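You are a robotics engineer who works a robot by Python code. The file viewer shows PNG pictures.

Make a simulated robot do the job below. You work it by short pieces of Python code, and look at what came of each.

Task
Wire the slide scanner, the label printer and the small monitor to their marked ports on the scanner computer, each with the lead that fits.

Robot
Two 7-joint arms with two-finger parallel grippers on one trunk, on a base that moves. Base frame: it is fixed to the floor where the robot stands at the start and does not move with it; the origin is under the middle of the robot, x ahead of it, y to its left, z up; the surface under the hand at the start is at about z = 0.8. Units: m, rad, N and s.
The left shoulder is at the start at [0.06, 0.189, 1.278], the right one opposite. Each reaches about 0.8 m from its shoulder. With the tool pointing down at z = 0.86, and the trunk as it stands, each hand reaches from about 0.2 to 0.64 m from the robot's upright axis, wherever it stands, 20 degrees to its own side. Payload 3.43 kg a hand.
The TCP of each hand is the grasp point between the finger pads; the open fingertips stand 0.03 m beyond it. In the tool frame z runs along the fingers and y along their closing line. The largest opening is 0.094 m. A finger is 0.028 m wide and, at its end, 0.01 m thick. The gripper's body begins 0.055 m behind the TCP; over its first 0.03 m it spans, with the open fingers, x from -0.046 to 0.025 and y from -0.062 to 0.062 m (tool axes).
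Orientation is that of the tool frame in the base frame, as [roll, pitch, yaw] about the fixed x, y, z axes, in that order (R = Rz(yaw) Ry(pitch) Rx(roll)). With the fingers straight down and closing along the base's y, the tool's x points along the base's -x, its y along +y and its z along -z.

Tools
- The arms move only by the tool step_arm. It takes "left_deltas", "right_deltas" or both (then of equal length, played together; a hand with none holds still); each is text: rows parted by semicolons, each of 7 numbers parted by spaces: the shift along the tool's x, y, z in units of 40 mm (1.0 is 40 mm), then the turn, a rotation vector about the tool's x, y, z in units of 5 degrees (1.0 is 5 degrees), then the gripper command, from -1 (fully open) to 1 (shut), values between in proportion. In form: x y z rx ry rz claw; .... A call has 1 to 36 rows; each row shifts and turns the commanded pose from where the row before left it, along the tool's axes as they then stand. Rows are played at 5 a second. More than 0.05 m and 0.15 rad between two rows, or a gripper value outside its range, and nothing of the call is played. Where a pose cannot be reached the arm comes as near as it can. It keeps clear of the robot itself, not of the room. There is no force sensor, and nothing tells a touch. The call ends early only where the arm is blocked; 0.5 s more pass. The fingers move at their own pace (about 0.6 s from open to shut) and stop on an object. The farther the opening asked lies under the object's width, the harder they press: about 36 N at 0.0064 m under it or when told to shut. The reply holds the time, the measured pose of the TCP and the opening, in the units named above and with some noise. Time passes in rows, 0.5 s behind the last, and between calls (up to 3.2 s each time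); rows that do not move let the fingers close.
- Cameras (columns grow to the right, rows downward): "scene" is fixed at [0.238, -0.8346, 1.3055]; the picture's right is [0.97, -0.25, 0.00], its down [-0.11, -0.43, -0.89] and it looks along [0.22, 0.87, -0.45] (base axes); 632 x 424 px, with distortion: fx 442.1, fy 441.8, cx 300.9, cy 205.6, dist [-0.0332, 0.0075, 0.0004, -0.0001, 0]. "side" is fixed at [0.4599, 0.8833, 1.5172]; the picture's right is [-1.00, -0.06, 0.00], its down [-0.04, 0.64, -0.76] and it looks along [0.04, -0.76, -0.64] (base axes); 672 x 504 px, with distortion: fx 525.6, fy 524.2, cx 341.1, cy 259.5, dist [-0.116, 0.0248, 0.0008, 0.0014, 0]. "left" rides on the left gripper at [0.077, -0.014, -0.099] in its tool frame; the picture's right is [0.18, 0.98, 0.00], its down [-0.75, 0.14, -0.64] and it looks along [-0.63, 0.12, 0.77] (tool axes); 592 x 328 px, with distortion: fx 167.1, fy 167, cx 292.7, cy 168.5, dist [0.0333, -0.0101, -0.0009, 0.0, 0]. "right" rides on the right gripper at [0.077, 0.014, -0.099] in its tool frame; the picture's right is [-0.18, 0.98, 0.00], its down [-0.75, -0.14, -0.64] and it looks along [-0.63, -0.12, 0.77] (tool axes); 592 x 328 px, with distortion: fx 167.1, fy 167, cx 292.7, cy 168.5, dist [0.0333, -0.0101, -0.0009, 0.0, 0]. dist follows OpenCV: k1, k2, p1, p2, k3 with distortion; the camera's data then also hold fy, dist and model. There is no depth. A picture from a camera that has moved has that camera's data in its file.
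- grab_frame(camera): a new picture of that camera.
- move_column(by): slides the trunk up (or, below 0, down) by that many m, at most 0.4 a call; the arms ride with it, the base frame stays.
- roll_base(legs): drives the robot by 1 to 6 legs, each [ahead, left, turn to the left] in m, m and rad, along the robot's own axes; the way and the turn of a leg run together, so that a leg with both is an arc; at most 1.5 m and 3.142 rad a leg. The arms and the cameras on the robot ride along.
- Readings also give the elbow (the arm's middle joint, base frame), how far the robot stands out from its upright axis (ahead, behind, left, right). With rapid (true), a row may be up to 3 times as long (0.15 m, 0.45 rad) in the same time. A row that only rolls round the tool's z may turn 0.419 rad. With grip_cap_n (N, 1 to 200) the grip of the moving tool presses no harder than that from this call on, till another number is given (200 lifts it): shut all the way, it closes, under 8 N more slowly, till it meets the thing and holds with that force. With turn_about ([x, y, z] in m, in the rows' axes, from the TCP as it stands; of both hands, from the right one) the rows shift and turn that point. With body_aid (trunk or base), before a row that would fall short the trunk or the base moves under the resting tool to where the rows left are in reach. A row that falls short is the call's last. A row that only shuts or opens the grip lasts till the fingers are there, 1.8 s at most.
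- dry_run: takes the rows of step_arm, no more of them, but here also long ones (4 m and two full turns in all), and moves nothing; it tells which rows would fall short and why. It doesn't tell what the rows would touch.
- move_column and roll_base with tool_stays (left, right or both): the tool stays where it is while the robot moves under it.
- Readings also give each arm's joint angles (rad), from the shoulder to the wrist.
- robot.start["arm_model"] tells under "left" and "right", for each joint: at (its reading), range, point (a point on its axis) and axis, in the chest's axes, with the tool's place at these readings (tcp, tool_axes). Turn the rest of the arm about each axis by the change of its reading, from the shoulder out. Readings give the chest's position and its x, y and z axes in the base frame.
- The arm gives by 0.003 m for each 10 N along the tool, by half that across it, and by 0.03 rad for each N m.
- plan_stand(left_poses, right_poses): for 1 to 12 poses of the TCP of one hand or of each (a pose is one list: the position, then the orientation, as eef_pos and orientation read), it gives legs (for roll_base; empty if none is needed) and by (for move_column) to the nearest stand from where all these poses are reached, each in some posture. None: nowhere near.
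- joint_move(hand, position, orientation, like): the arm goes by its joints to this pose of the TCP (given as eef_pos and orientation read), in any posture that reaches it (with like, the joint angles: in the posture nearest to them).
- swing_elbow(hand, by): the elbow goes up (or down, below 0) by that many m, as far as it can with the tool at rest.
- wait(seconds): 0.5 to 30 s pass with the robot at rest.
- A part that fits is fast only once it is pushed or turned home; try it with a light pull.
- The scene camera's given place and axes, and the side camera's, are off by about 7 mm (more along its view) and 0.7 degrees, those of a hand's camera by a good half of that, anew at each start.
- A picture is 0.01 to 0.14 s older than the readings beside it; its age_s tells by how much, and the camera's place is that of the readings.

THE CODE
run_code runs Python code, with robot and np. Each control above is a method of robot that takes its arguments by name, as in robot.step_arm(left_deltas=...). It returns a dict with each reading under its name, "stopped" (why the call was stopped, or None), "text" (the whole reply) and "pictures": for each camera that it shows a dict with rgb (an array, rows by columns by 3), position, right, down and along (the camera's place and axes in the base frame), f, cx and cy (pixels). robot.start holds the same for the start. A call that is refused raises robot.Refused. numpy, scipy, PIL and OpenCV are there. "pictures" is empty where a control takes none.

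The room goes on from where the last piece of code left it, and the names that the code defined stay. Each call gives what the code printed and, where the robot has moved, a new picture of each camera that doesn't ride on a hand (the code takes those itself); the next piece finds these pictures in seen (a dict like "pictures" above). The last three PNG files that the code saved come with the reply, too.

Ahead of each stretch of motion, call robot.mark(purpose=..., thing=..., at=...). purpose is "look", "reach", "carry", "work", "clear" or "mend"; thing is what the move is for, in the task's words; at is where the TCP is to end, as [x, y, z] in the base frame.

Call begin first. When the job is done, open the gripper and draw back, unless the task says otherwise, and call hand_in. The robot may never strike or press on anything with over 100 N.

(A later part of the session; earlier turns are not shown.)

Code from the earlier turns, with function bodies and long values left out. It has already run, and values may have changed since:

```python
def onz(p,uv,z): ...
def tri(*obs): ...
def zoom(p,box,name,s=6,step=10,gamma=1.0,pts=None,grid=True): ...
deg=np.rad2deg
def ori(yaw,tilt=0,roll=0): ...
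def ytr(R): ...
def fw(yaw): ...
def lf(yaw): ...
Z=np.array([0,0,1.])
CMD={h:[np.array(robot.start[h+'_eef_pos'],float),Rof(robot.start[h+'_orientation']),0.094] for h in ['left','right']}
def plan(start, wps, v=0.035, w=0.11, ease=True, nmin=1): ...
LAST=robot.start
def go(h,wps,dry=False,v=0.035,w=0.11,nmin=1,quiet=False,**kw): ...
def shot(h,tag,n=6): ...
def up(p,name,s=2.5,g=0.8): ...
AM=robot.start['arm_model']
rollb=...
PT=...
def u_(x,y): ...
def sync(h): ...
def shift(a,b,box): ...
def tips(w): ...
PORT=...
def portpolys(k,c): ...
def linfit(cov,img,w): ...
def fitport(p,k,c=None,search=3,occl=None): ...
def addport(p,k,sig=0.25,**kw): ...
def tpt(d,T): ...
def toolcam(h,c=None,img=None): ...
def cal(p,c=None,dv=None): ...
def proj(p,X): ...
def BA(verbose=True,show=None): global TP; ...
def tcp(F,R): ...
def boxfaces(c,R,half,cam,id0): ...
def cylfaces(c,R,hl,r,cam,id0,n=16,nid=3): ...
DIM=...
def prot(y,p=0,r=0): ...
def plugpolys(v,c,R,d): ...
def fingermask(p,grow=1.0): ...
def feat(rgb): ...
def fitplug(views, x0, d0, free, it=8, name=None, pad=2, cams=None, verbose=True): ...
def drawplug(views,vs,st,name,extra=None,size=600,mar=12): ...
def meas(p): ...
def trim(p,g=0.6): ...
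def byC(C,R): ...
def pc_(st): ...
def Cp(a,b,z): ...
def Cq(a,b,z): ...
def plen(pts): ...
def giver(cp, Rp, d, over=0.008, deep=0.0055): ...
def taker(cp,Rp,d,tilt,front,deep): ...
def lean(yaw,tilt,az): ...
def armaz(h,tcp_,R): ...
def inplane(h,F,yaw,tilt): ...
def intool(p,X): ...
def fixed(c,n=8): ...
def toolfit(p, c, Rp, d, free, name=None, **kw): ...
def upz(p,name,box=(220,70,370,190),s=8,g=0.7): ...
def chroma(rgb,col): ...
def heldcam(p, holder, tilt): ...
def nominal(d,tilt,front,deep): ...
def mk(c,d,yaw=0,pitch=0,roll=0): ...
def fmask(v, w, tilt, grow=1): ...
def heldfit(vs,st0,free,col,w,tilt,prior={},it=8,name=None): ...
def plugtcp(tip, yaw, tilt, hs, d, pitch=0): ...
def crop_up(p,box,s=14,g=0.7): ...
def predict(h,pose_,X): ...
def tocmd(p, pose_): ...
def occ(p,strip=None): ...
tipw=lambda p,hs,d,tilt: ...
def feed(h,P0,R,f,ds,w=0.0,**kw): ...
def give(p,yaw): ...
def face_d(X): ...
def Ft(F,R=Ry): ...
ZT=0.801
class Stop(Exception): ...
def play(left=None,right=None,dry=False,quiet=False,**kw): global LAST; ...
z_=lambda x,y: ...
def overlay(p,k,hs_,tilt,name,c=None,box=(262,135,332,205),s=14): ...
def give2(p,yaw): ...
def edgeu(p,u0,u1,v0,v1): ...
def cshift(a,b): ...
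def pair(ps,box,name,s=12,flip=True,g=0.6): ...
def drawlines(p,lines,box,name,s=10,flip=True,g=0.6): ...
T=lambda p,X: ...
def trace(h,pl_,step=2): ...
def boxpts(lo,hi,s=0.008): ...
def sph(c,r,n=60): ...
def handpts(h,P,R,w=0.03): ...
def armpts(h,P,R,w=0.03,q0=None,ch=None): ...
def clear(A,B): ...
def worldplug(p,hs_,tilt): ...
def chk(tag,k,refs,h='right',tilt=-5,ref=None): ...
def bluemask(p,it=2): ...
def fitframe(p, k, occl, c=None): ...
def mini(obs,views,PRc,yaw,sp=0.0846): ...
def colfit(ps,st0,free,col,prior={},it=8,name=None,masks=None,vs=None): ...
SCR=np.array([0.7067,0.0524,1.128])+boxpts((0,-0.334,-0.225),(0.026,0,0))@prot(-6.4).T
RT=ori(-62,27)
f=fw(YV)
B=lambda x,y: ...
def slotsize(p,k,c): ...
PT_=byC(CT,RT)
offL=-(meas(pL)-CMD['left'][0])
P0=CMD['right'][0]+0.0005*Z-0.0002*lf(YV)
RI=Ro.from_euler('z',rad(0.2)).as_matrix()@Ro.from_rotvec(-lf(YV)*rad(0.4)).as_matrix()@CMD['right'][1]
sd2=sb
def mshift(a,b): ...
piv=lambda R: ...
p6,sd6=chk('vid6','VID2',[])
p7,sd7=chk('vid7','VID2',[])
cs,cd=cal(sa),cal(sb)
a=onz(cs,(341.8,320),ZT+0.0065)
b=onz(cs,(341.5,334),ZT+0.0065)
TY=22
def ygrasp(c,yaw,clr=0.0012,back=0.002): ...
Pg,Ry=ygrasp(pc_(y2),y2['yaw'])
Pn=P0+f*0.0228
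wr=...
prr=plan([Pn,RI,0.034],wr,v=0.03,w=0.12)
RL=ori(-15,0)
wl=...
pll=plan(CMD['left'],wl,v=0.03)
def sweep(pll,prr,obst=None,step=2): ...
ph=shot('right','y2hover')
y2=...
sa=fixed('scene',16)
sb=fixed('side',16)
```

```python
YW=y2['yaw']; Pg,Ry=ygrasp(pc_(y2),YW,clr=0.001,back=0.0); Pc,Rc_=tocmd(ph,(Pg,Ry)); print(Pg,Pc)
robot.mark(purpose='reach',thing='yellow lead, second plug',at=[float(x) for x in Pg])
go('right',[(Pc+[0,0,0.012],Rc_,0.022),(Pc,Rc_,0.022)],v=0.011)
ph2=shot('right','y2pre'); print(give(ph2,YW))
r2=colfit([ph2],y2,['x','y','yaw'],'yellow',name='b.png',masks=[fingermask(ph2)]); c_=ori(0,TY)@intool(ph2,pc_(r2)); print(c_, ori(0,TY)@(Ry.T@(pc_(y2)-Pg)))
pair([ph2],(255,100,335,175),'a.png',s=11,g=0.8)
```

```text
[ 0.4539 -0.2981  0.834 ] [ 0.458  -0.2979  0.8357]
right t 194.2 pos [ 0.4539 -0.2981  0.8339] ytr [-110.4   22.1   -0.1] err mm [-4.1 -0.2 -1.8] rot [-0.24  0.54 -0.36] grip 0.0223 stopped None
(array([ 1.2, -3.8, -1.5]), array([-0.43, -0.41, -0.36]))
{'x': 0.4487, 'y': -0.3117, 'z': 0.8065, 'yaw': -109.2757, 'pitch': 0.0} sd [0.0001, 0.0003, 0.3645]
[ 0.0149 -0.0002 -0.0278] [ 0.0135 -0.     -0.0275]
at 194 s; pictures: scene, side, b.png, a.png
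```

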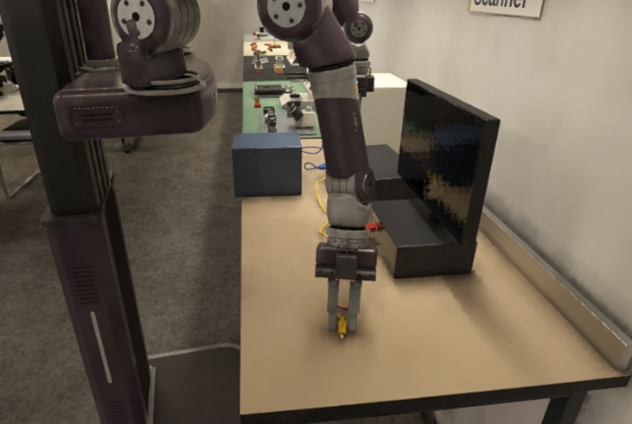

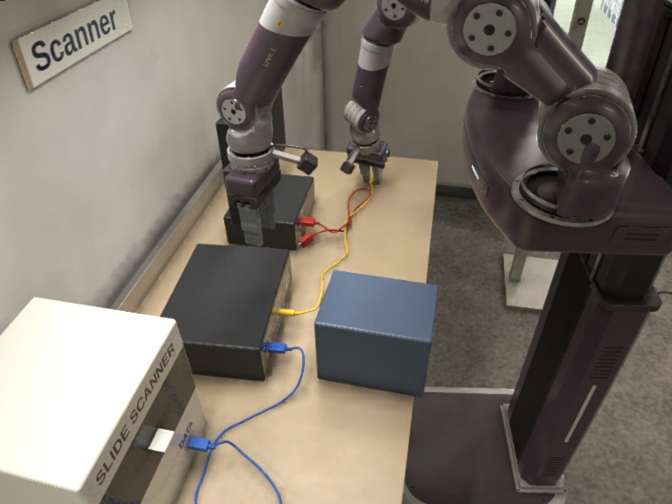

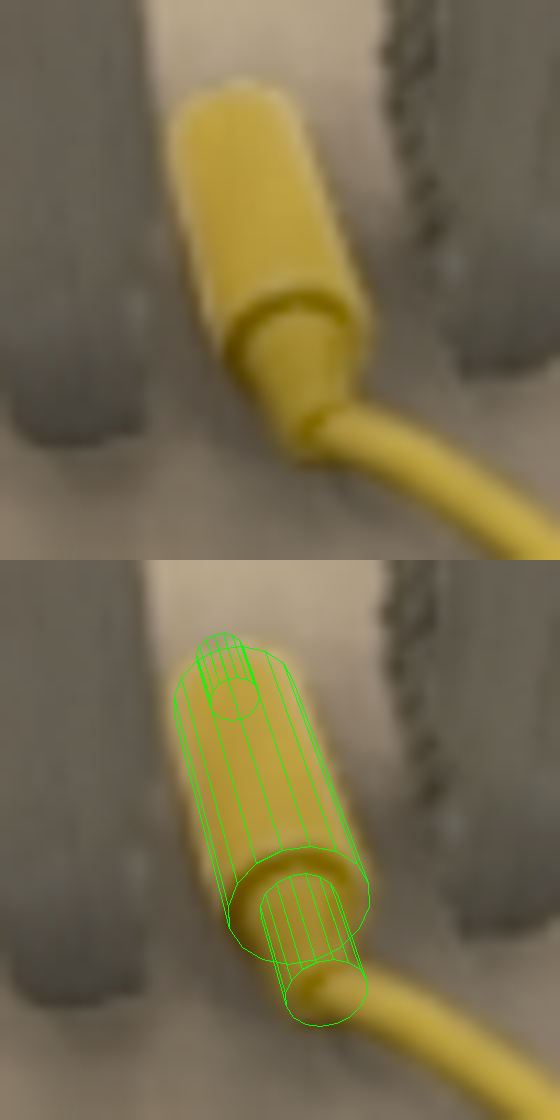

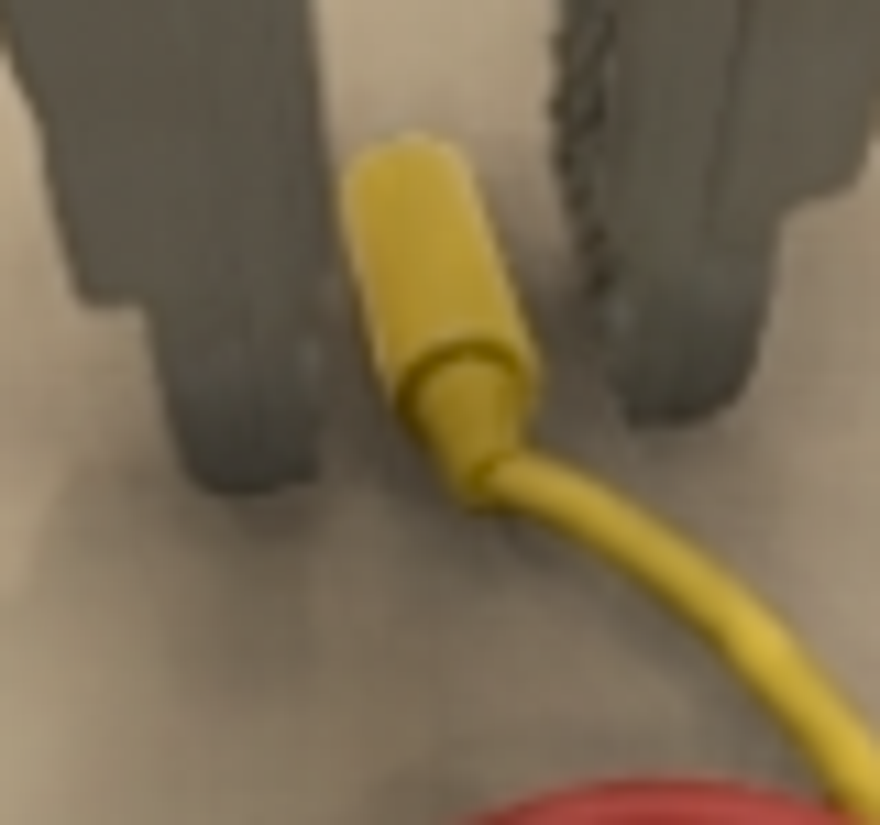

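```python
play(right=[[Pc,Rc_,0.0]])
pg=shot('right','y2grip'); assert 0.009<pg['grip']<0.0125
hsY2=mk((0.0144,0,-0.0277),DIM['yellow']); vv=heldcam(pg,pg,TY); h_=heldfit([vv],hsY2,['x','y'],'yellow',0.0106,TY)
robot.mark(purpose='carry',thing='yellow plug to the LINK port',at=[0.26,-0.19,0.92])
go('right',[(Pc+[0,0,0.02],Rc_,0.0),((0.472,-0.292,0.915),ori(-108,12),0.0)],v=0.025)
r=rollb([[-0.21,0.10,0]])
p=shot('right','y2c1'); up(p,'a.png'); print(give(p,0))
sa=fixed('scene'); zoom(sa,(200,170,400,330),'b.png',s=6,gamma=0.8,grid=False)
sb=fixed('side'); zoom(sb,(280,130,480,320),'c.png',s=6,gamma=0.8,grid=False)
```

```text
right t 194.8 pos [ 0.4542 -0.298   0.8341] ytr [-110.4   22.1    0.1] err mm [-3.8 -0.1 -1.6] rot [-0.33  0.29 -0.36] grip 0.0101 stopped None
{'x': 0.0162, 'y': -0.0007, 'z': -0.0277, 'yaw': 0.0, 'pitch': 0.0} sd [0.0006, 0.0002]
right t 196.4 pos [ 0.4671 -0.2928  0.9144] ytr [-108.2   12.    -0.3] err mm [-4.9 -0.8 -0.6] rot [ 0.07  0.31 -0.22] grip 0.0101 stopped None
clock: 198.6
left_eef_pos: [0.4268, 0.2902, 1.0215]
left_orientation: [3.132, 0.001, 2.878]
left_grip_width: 0.0398
left_joint angles: [-0.272, 0.89, 0.054, 1.642, -0.016, 0.553, 0.023]
left_elbow: [0.26, 0.3345, 1.439]
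right_eef_pos: [0.254, -0.1909, 0.9152]
right_orientation: [-3.138, 0.21, 1.254]
right_grip_width: 0.0101
right_joint angles: [0.59, 0.49, 1.119, 1.312, -0.904, 0.262, 2.18]
right_elbow: [0.1897, -0.0974, 1.3726]
trunk travel left (down, up): [-0.845, 0.145]
robot x, y, heading: [-0.0642, 0.2229, 0.003]
stands out: [0.54, 0.247, 0.269, 0.447]
chest position: [-0.063, 0.2198, 1.2727]
chest axes: [[1.0, 0.0008, -0.0008], [-0.0008, 1.0, 0.0005], [0.0008, -0.0004, 1.0]]
left t 198.6 pos [0.4268 0.2902 1.0215] ytr [-15.1   0.1   0.5] err mm [ 3.  -7.3  1.5] rot [ 0.52 -0.2  -0.33] grip 0.0398 stopped None
right t 198.6 pos [ 0.254  -0.1909  0.9152] ytr [-108.2   12.    -0.2] err mm [-3.7 -5.7  0.2] rot [ 0.03  0.2  -0.42] grip 0.0101 stopped None
(array([-2.7, -5.8, -0.1]), array([ 0.03,  0.2 , -0.42]))
at 200 s; pictures: scene, side, a.png, b.png, c.png
```

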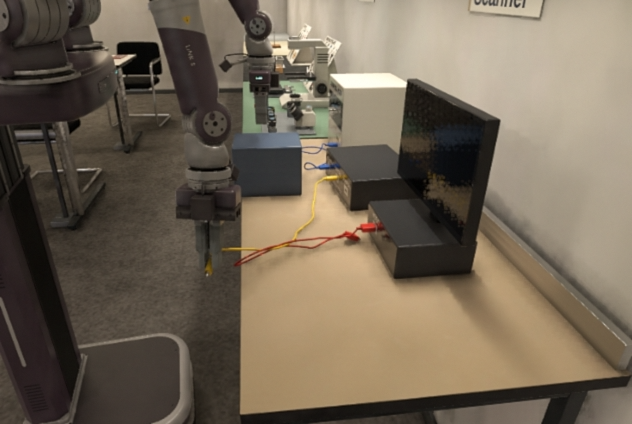

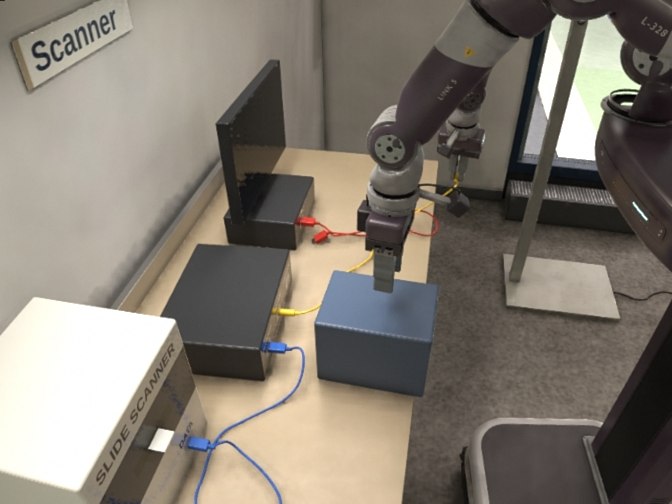

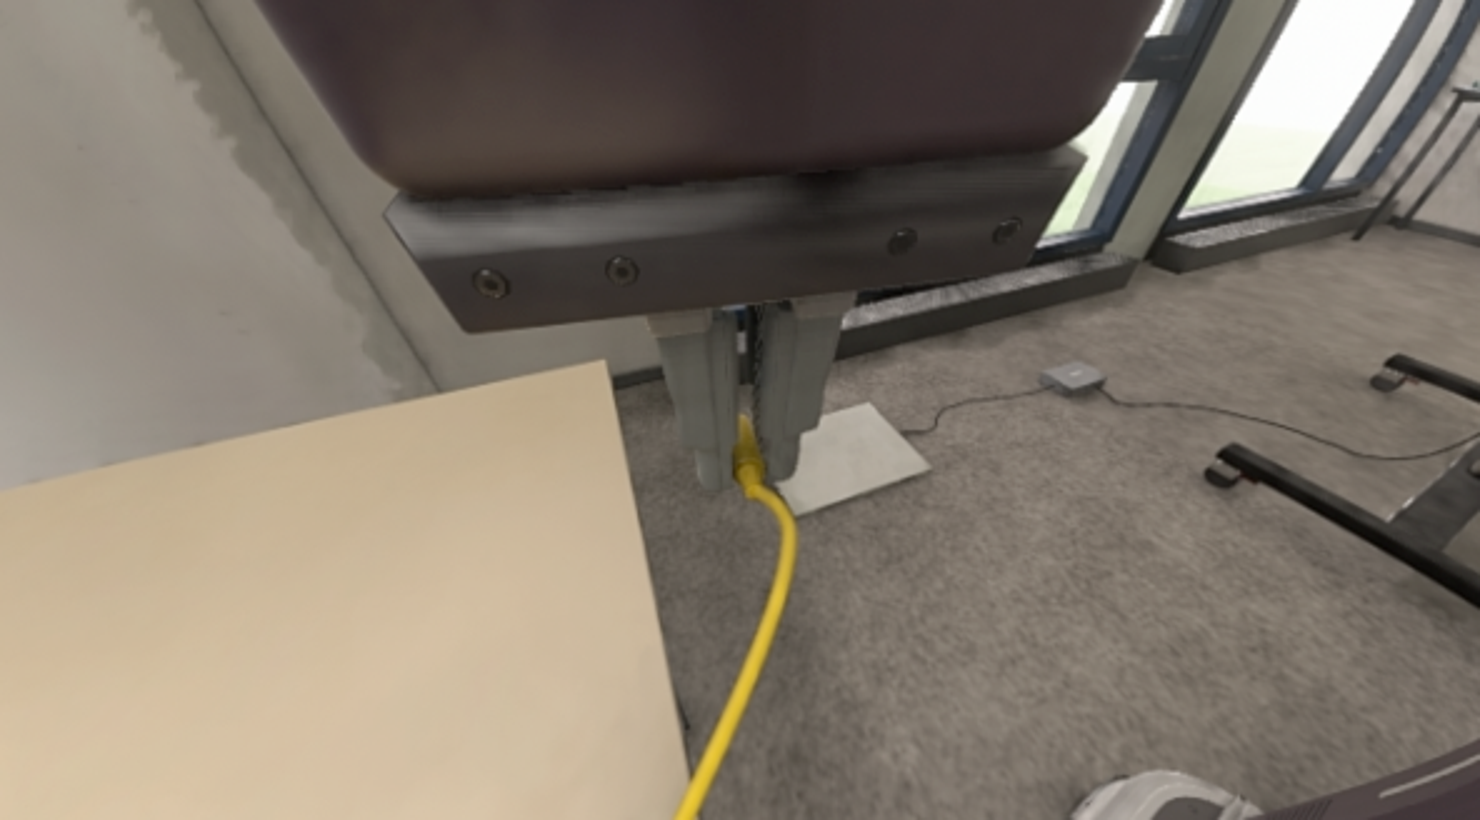

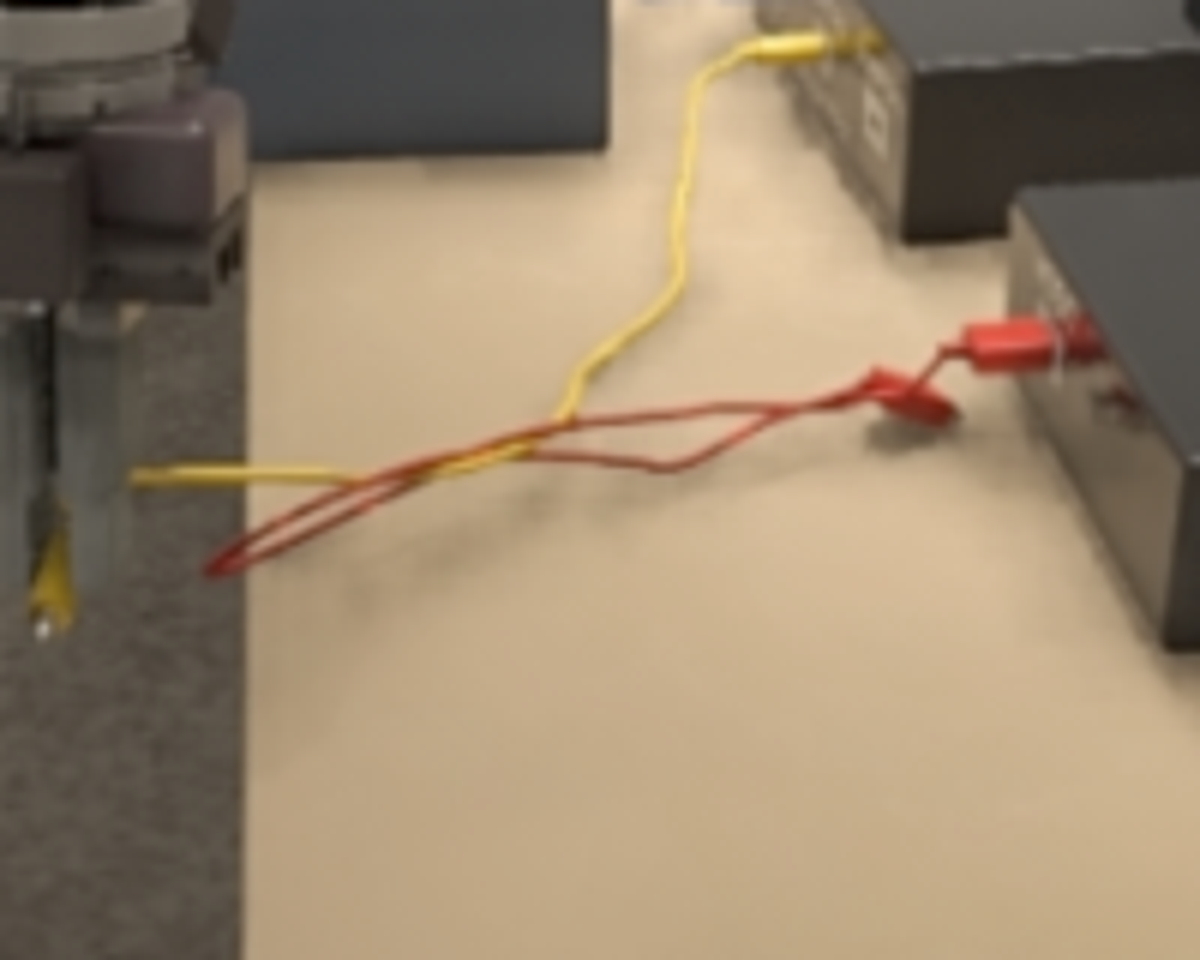

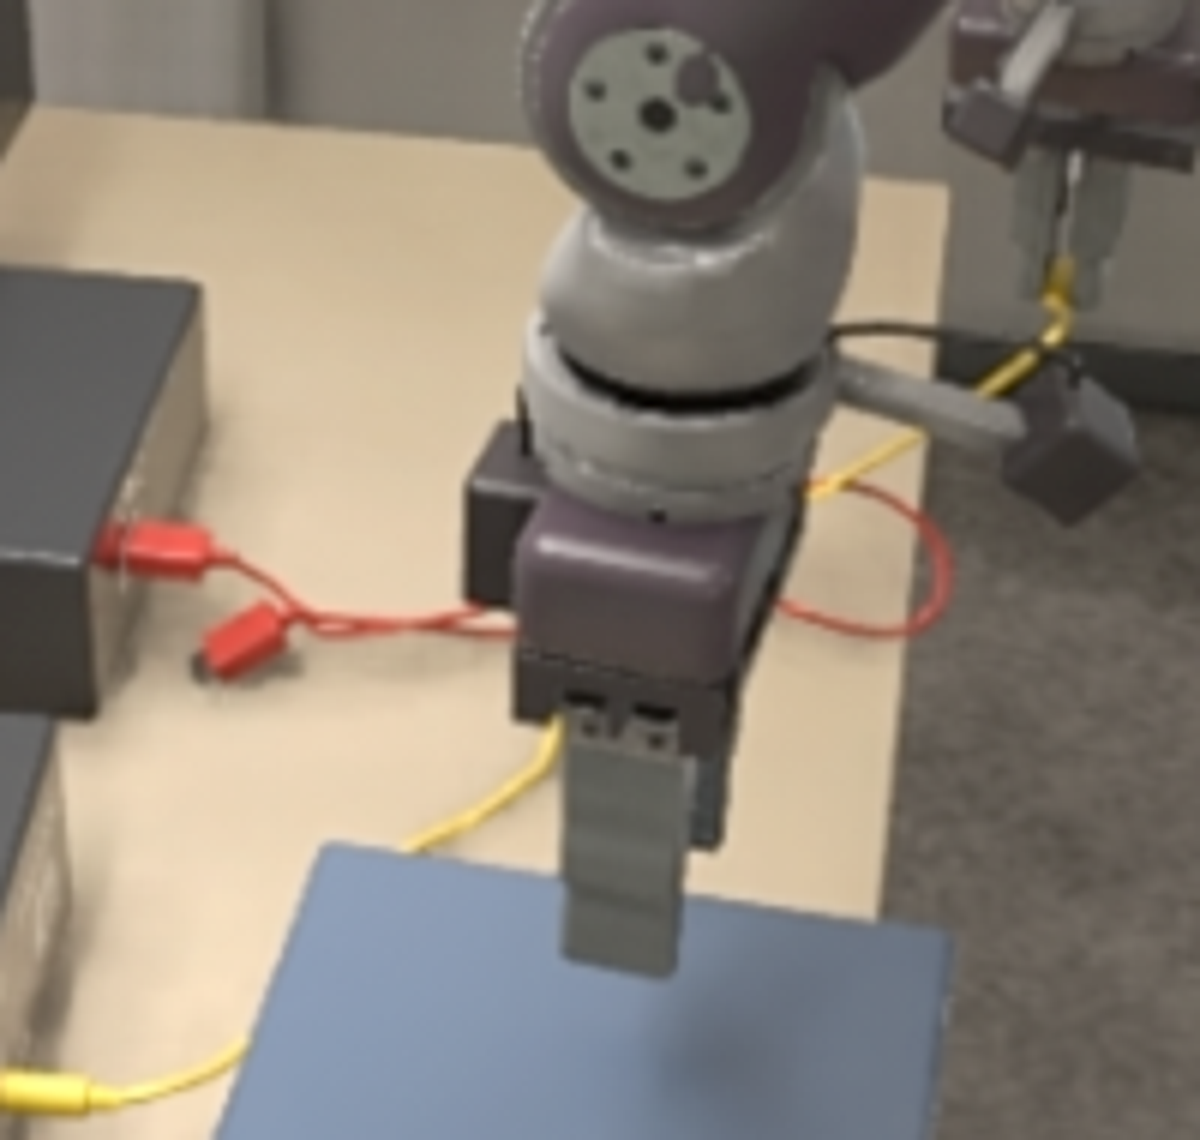

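```python
sync('left'); sync('right')
wps=[((0.25,-0.08,0.955),ori(-75,6),0.0),((0.255,0.03,0.965),ori(-38,8),0.0),((0.262,0.12,0.945),ori(-16,14),0.0)]
prr=plan(CMD['right'],wps,v=0.028,w=0.12); q=trace('right',prr,3); r=play(right=prr,dry=True); sweep([CMD['left']],prr,None,4)
print(np.array(AM['right']['range']).round(2).tolist())
```

```text
0 [ 0.253 -0.183  0.919] [ 0.58  0.48  1.11  1.34 -0.9   0.25  2.15] 0.0 elbow [ 0.19 -0.09  1.38]
3 [ 0.251 -0.122  0.944] [ 0.45  0.31  1.14  1.54 -0.98  0.16  2.06] 0.0 elbow [ 0.18 -0.06  1.41]
6 [ 0.25  -0.061  0.958] [ 0.28  0.18  1.2   1.65 -1.07  0.1   1.98] 0.0 elbow [ 0.18 -0.02  1.43]
9 [ 0.253 -0.004  0.964] [ 0.07  0.05  1.32  1.65 -1.16  0.1   1.94] 0.0 elbow [0.17 0.02 1.43]
12 [0.257 0.063 0.961] [-0.21 -0.07  1.48  1.55 -1.24  0.12  1.95] 0.0 elbow [0.14 0.06 1.42]
15 [0.262 0.12  0.945] [-0.43 -0.09  1.64  1.36 -1.29  0.17  1.99] 0.0 elbow [0.13 0.09 1.4 ]
every row is in reach
[[0.267 0.25  0.213 0.148 0.119]
 [0.    0.    0.    0.    0.   ]
 [0.    0.    0.    0.    0.   ]]
[[-2.25, 2.25], [-0.31, 2.71], [-0.45, 1.66], [0.03, 2.57], [-2.86, 2.86], [-2.01, 0.96], [-3.0, 3.0]]
at 200 s; pictures: scene, side
```

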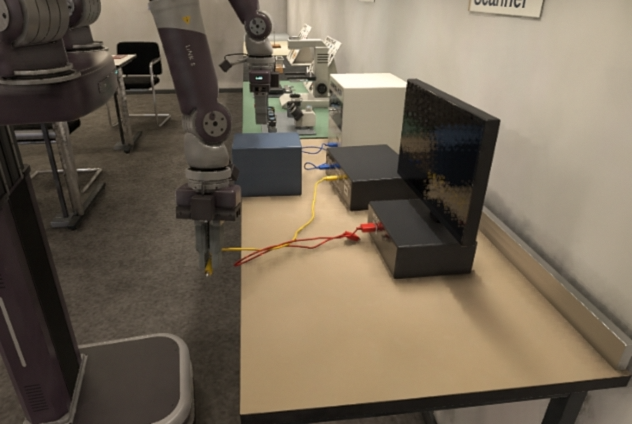

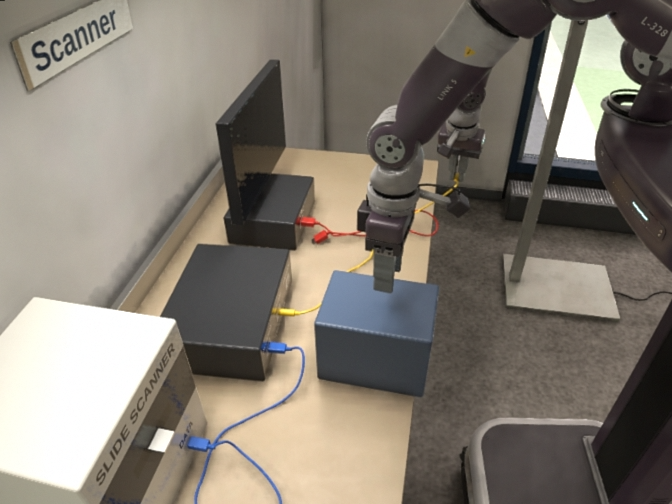

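```python
robot.mark(purpose='carry',thing='yellow plug to the LINK port',at=[0.262,0.12,0.945])
play(right=prr)
p=shot('right','y2c2'); up(p,'a.png'); print(give(p,0),LAST['right_joint angles'])
sa=fixed('scene'); zoom(sa,(200,140,400,300),'b.png',s=6,gamma=0.8,grid=False)
pL=shot('left','y2c2'); up(pL,'c.png')
```

```text
right t 204.0 pos [0.2648 0.121  0.9439] ytr [-16.3  14.1  -0.1] err mm [ 2.8  1.  -1.1] rot [-0.16 -0.05 -0.28] grip 0.0101 stopped None
(array([ 2.5,  0.8, -1. ]), array([-0.16, -0.05, -0.28])) [-0.447, -0.058, 1.6, 1.388, -1.412, 0.169, 2.124]
at 204 s; pictures: scene, side, a.png, b.png, c.png
```

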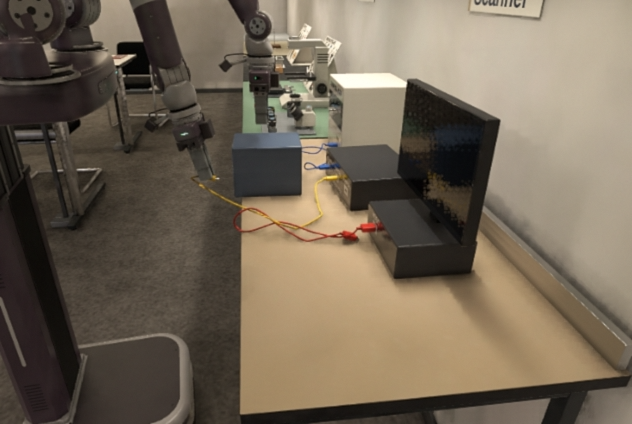

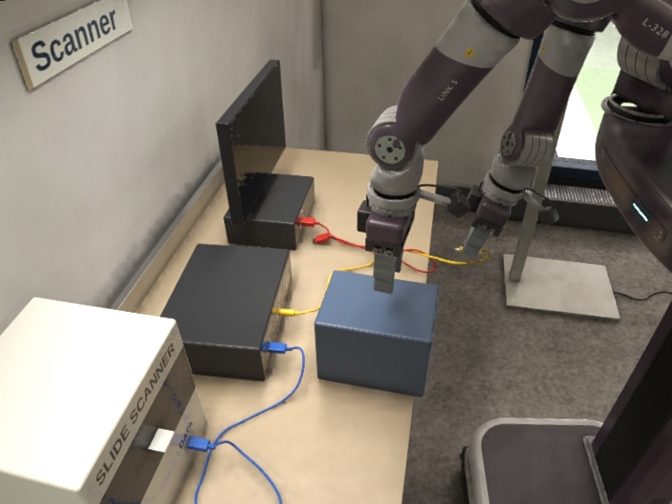

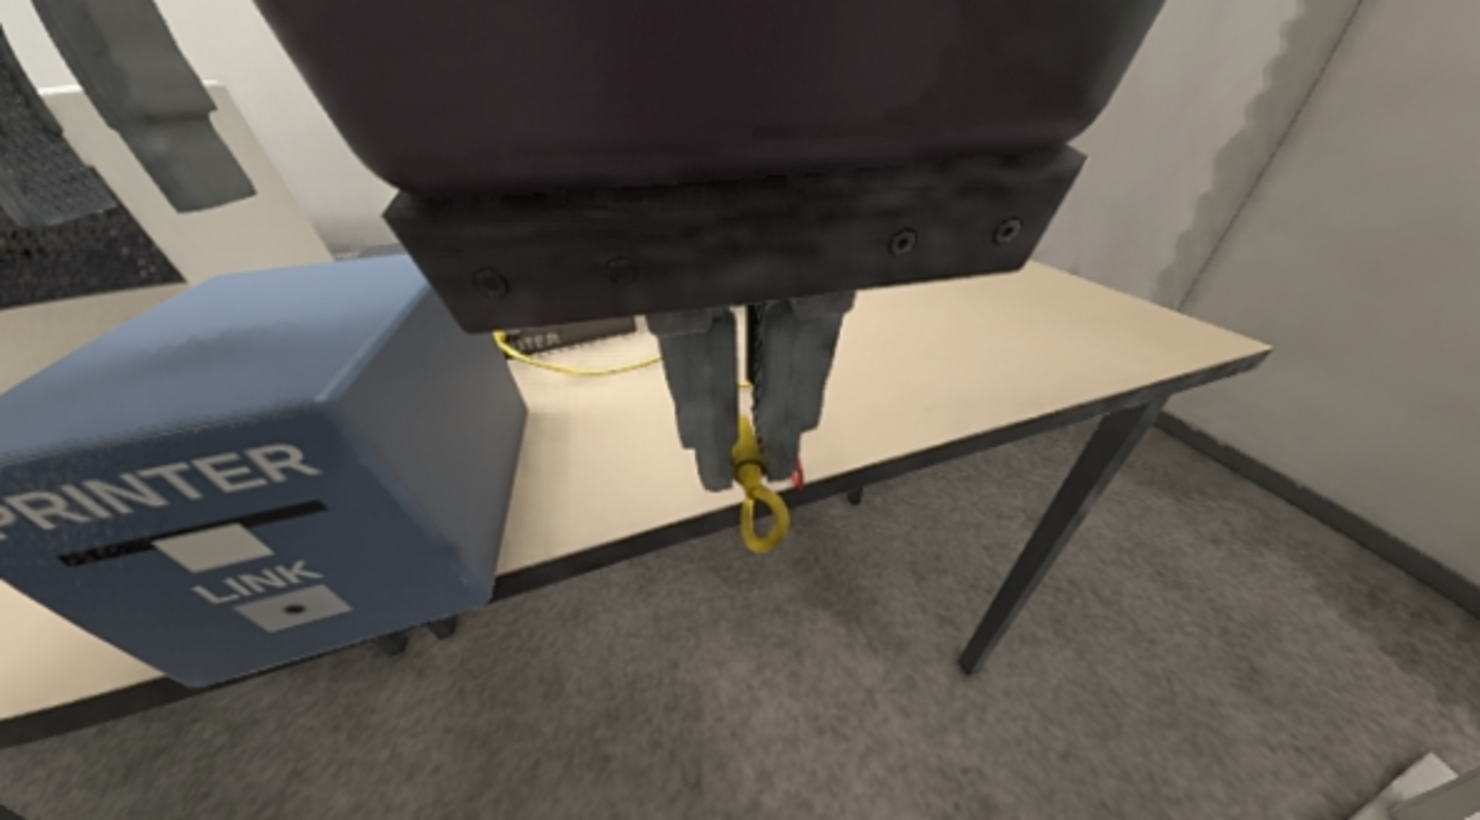

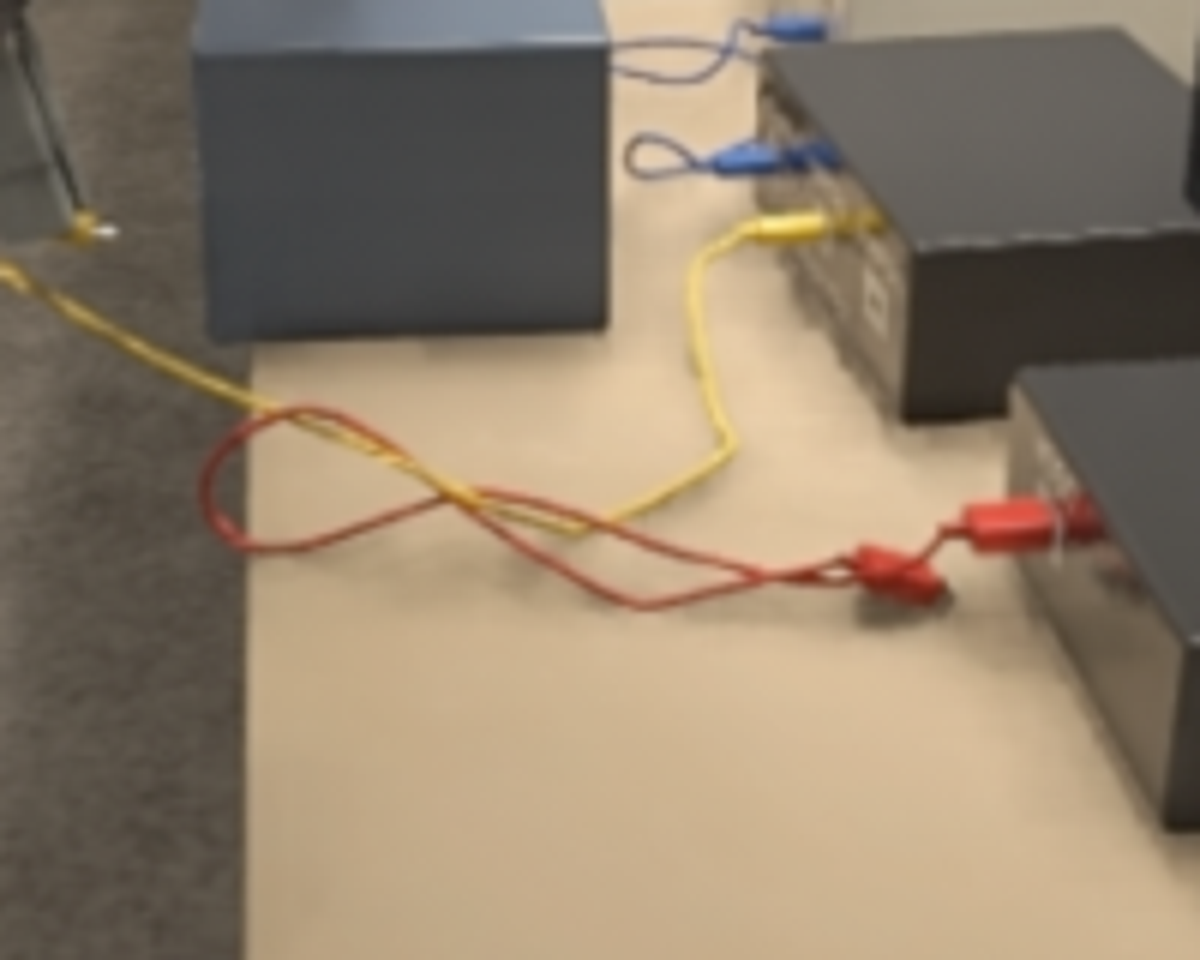

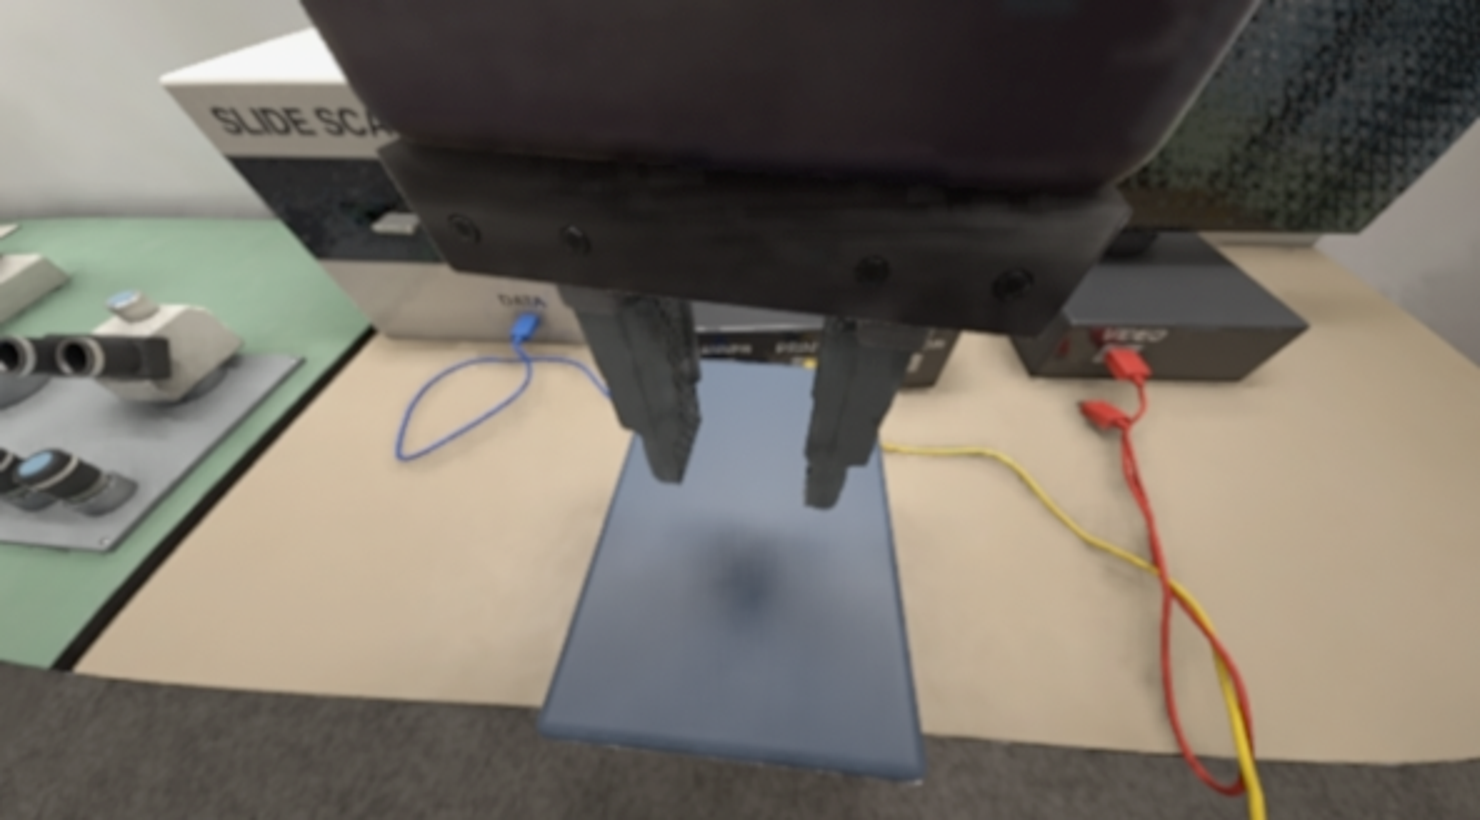

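```python
YL=-9.85; PORT['LK2']=dict(PORT['LINK']); v=cal(p); PT['LK2']=onz(v,u_(294,609),0.8404); print(PT['LK2'])
r=fitport(p,'LK2'); PT['LK2']=onz(v,r[0],0.8404); print(r,PT['LK2']); pA=p; uvA=r[0]
f=fw(YL); hs=hsY2
Pd,Rd=plugtcp(PT['LK2']-0.022*f-0.043*lf(YL)+0.004*Z,YL,TY,hs,hs); Pc,Rc_=tocmd(p,(Pd,Rd)); print(Pd)
wps=[(Pc+[-0.018,-0.07,0.025],ori(-12,19),0.0),(Pc,Rc_,0.0)]
prr=plan(CMD['right'],wps,v=0.025); q=trace('right',prr,3); r=play(right=prr,dry=True)
PRN=np.array([0.342,0.243,0.801])+boxpts((0,0,0),(0.177,0.126,0.139))@prot(-9.85).T
sweep([CMD['left']],prr,PRN,3)
AR,q,e=armpts('right',*plugtcp(PT['LK2']+0.008*f,YL,TY,hs,hs),0.011,q0=q); print(q.round(2),e,clear(AR,PRN))
for x,yw in((0.44,-10),(0.455,-10),(0.455,-40)):
    AL,ql,e=armpts('left',(x,0.288,0.97),ori(yw,0),0.04); print(x,yw,clear(AL,AR))
```

```text
[0.3518 0.3068 0.8404]
(array([473.1311,  83.9079]), array([-0.7607, -0.0268]), np.float64(0.07677561523651441)) [0.3514 0.306  0.8404]
[0.2855 0.2738 0.8721]
0 [0.262 0.127 0.94 ] [-0.46 -0.07  1.63  1.36 -1.42  0.17  2.14] 0.0 elbow [0.13 0.1  1.4 ]
3 [0.263 0.184 0.907] [-0.68  0.14  1.66  1.12 -1.48  0.24  2.35] 0.0 elbow [0.13 0.14 1.36]
6 [0.274 0.249 0.881] [-0.84  0.44  1.5   0.94 -1.38  0.31  2.36] 0.0 elbow [0.13 0.19 1.33]
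8 [0.282 0.273 0.873] [-0.88  0.56  1.4   0.9  -1.33  0.34  2.33] 0.0 elbow [0.14 0.2  1.31]
every row is in reach
[[0.117 0.102 0.072 0.064]
 [0.051 0.051 0.051 0.051]
 [0.097 0.063 0.044 0.04 ]]
[-0.86  0.8   1.08  0.89 -1.14  0.36  2.11] 1.8240995323287112e-05 (np.float64(0.008), array([0.352, 0.301, 0.842]))
0.44 -10 (np.float64(0.035), array([0.191, 0.299, 1.3  ]))
0.455 -10 (np.float64(0.032), array([0.191, 0.299, 1.3  ]))
0.455 -40 (np.float64(0.032), array([0.191, 0.299, 1.3  ]))
at 204 s; pictures: scene, side
```

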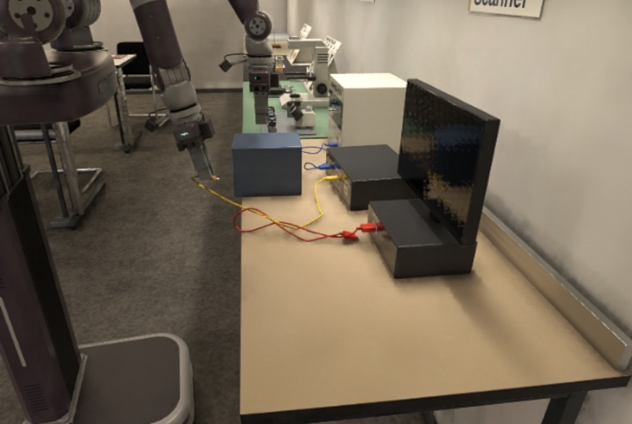

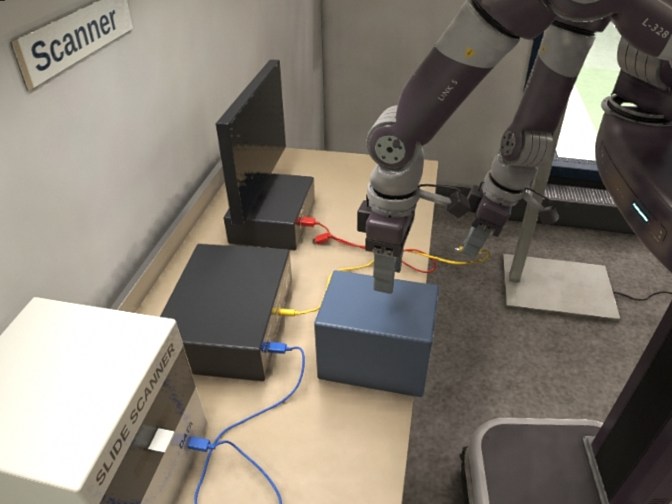

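```python
RL=ori(-12,0); PL=np.array([0.44,0.29,0.969])
pll=plan(CMD['left'],[(PL+[0,0,0.008],RL,0.05)],v=0.018)+[[PL+[0,0,d],RL,0.05] for d in (0.002,-0.002,-0.005,-0.008)]
sd2=fixed('side')
robot.mark(purpose='carry',thing='yellow plug to the LINK port, left hand steadying the printer',at=[float(x) for x in Pd])
play(left=pll,right=prr)
p1=shot('right','lnk1'); up(p1,'a.png'); print(give(p1,YL))
r=fitport(p1,'LK2'); print(r,onz(cal(p1),r[0],0.8404)); uv1=r[0]; print(tri((cal(pA),uvA),(cal(p1),uv1)))
sa=fixed('scene',16); sb=fixed('side',16); zoom(sa,(190,120,390,280),'b.png',s=6,gamma=0.8,grid=False)
drawplug([sa,sb,p1],[cal(sa),cal(sb),cal(p1)],worldplug(p1,hs,TY),'c.png',mar=8)
```

```text
left t 206.9 pos [0.4398 0.291  0.9704] ytr [-12.    0.1  -0.1] err mm [-0.2  1.   9.4] rot [-0.1  -0.04 -0.01] grip 0.0498 stopped None
right t 206.9 pos [0.2828 0.2733 0.8707] ytr [-9.7 22.1 -0.1] err mm [ 0.7 -0.1 -2.8] rot [-0.31 -0.09 -0.15] grip 0.0101 stopped None
(array([ 0.9, -0.3, -2.5]), array([-0.29, -0.14, -0.15]))
(array([339.0319, 162.7922]), array([-0.36  , -1.0197]), np.float64(0.10122432073067936)) [0.3487 0.3059 0.8404]
(array([0.3516, 0.3062, 0.8394]), [array([-0.5, -0.3]), array([0.3, 0.4])])
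at 207 s; pictures: scene, side, a.png, b.png, c.png
```

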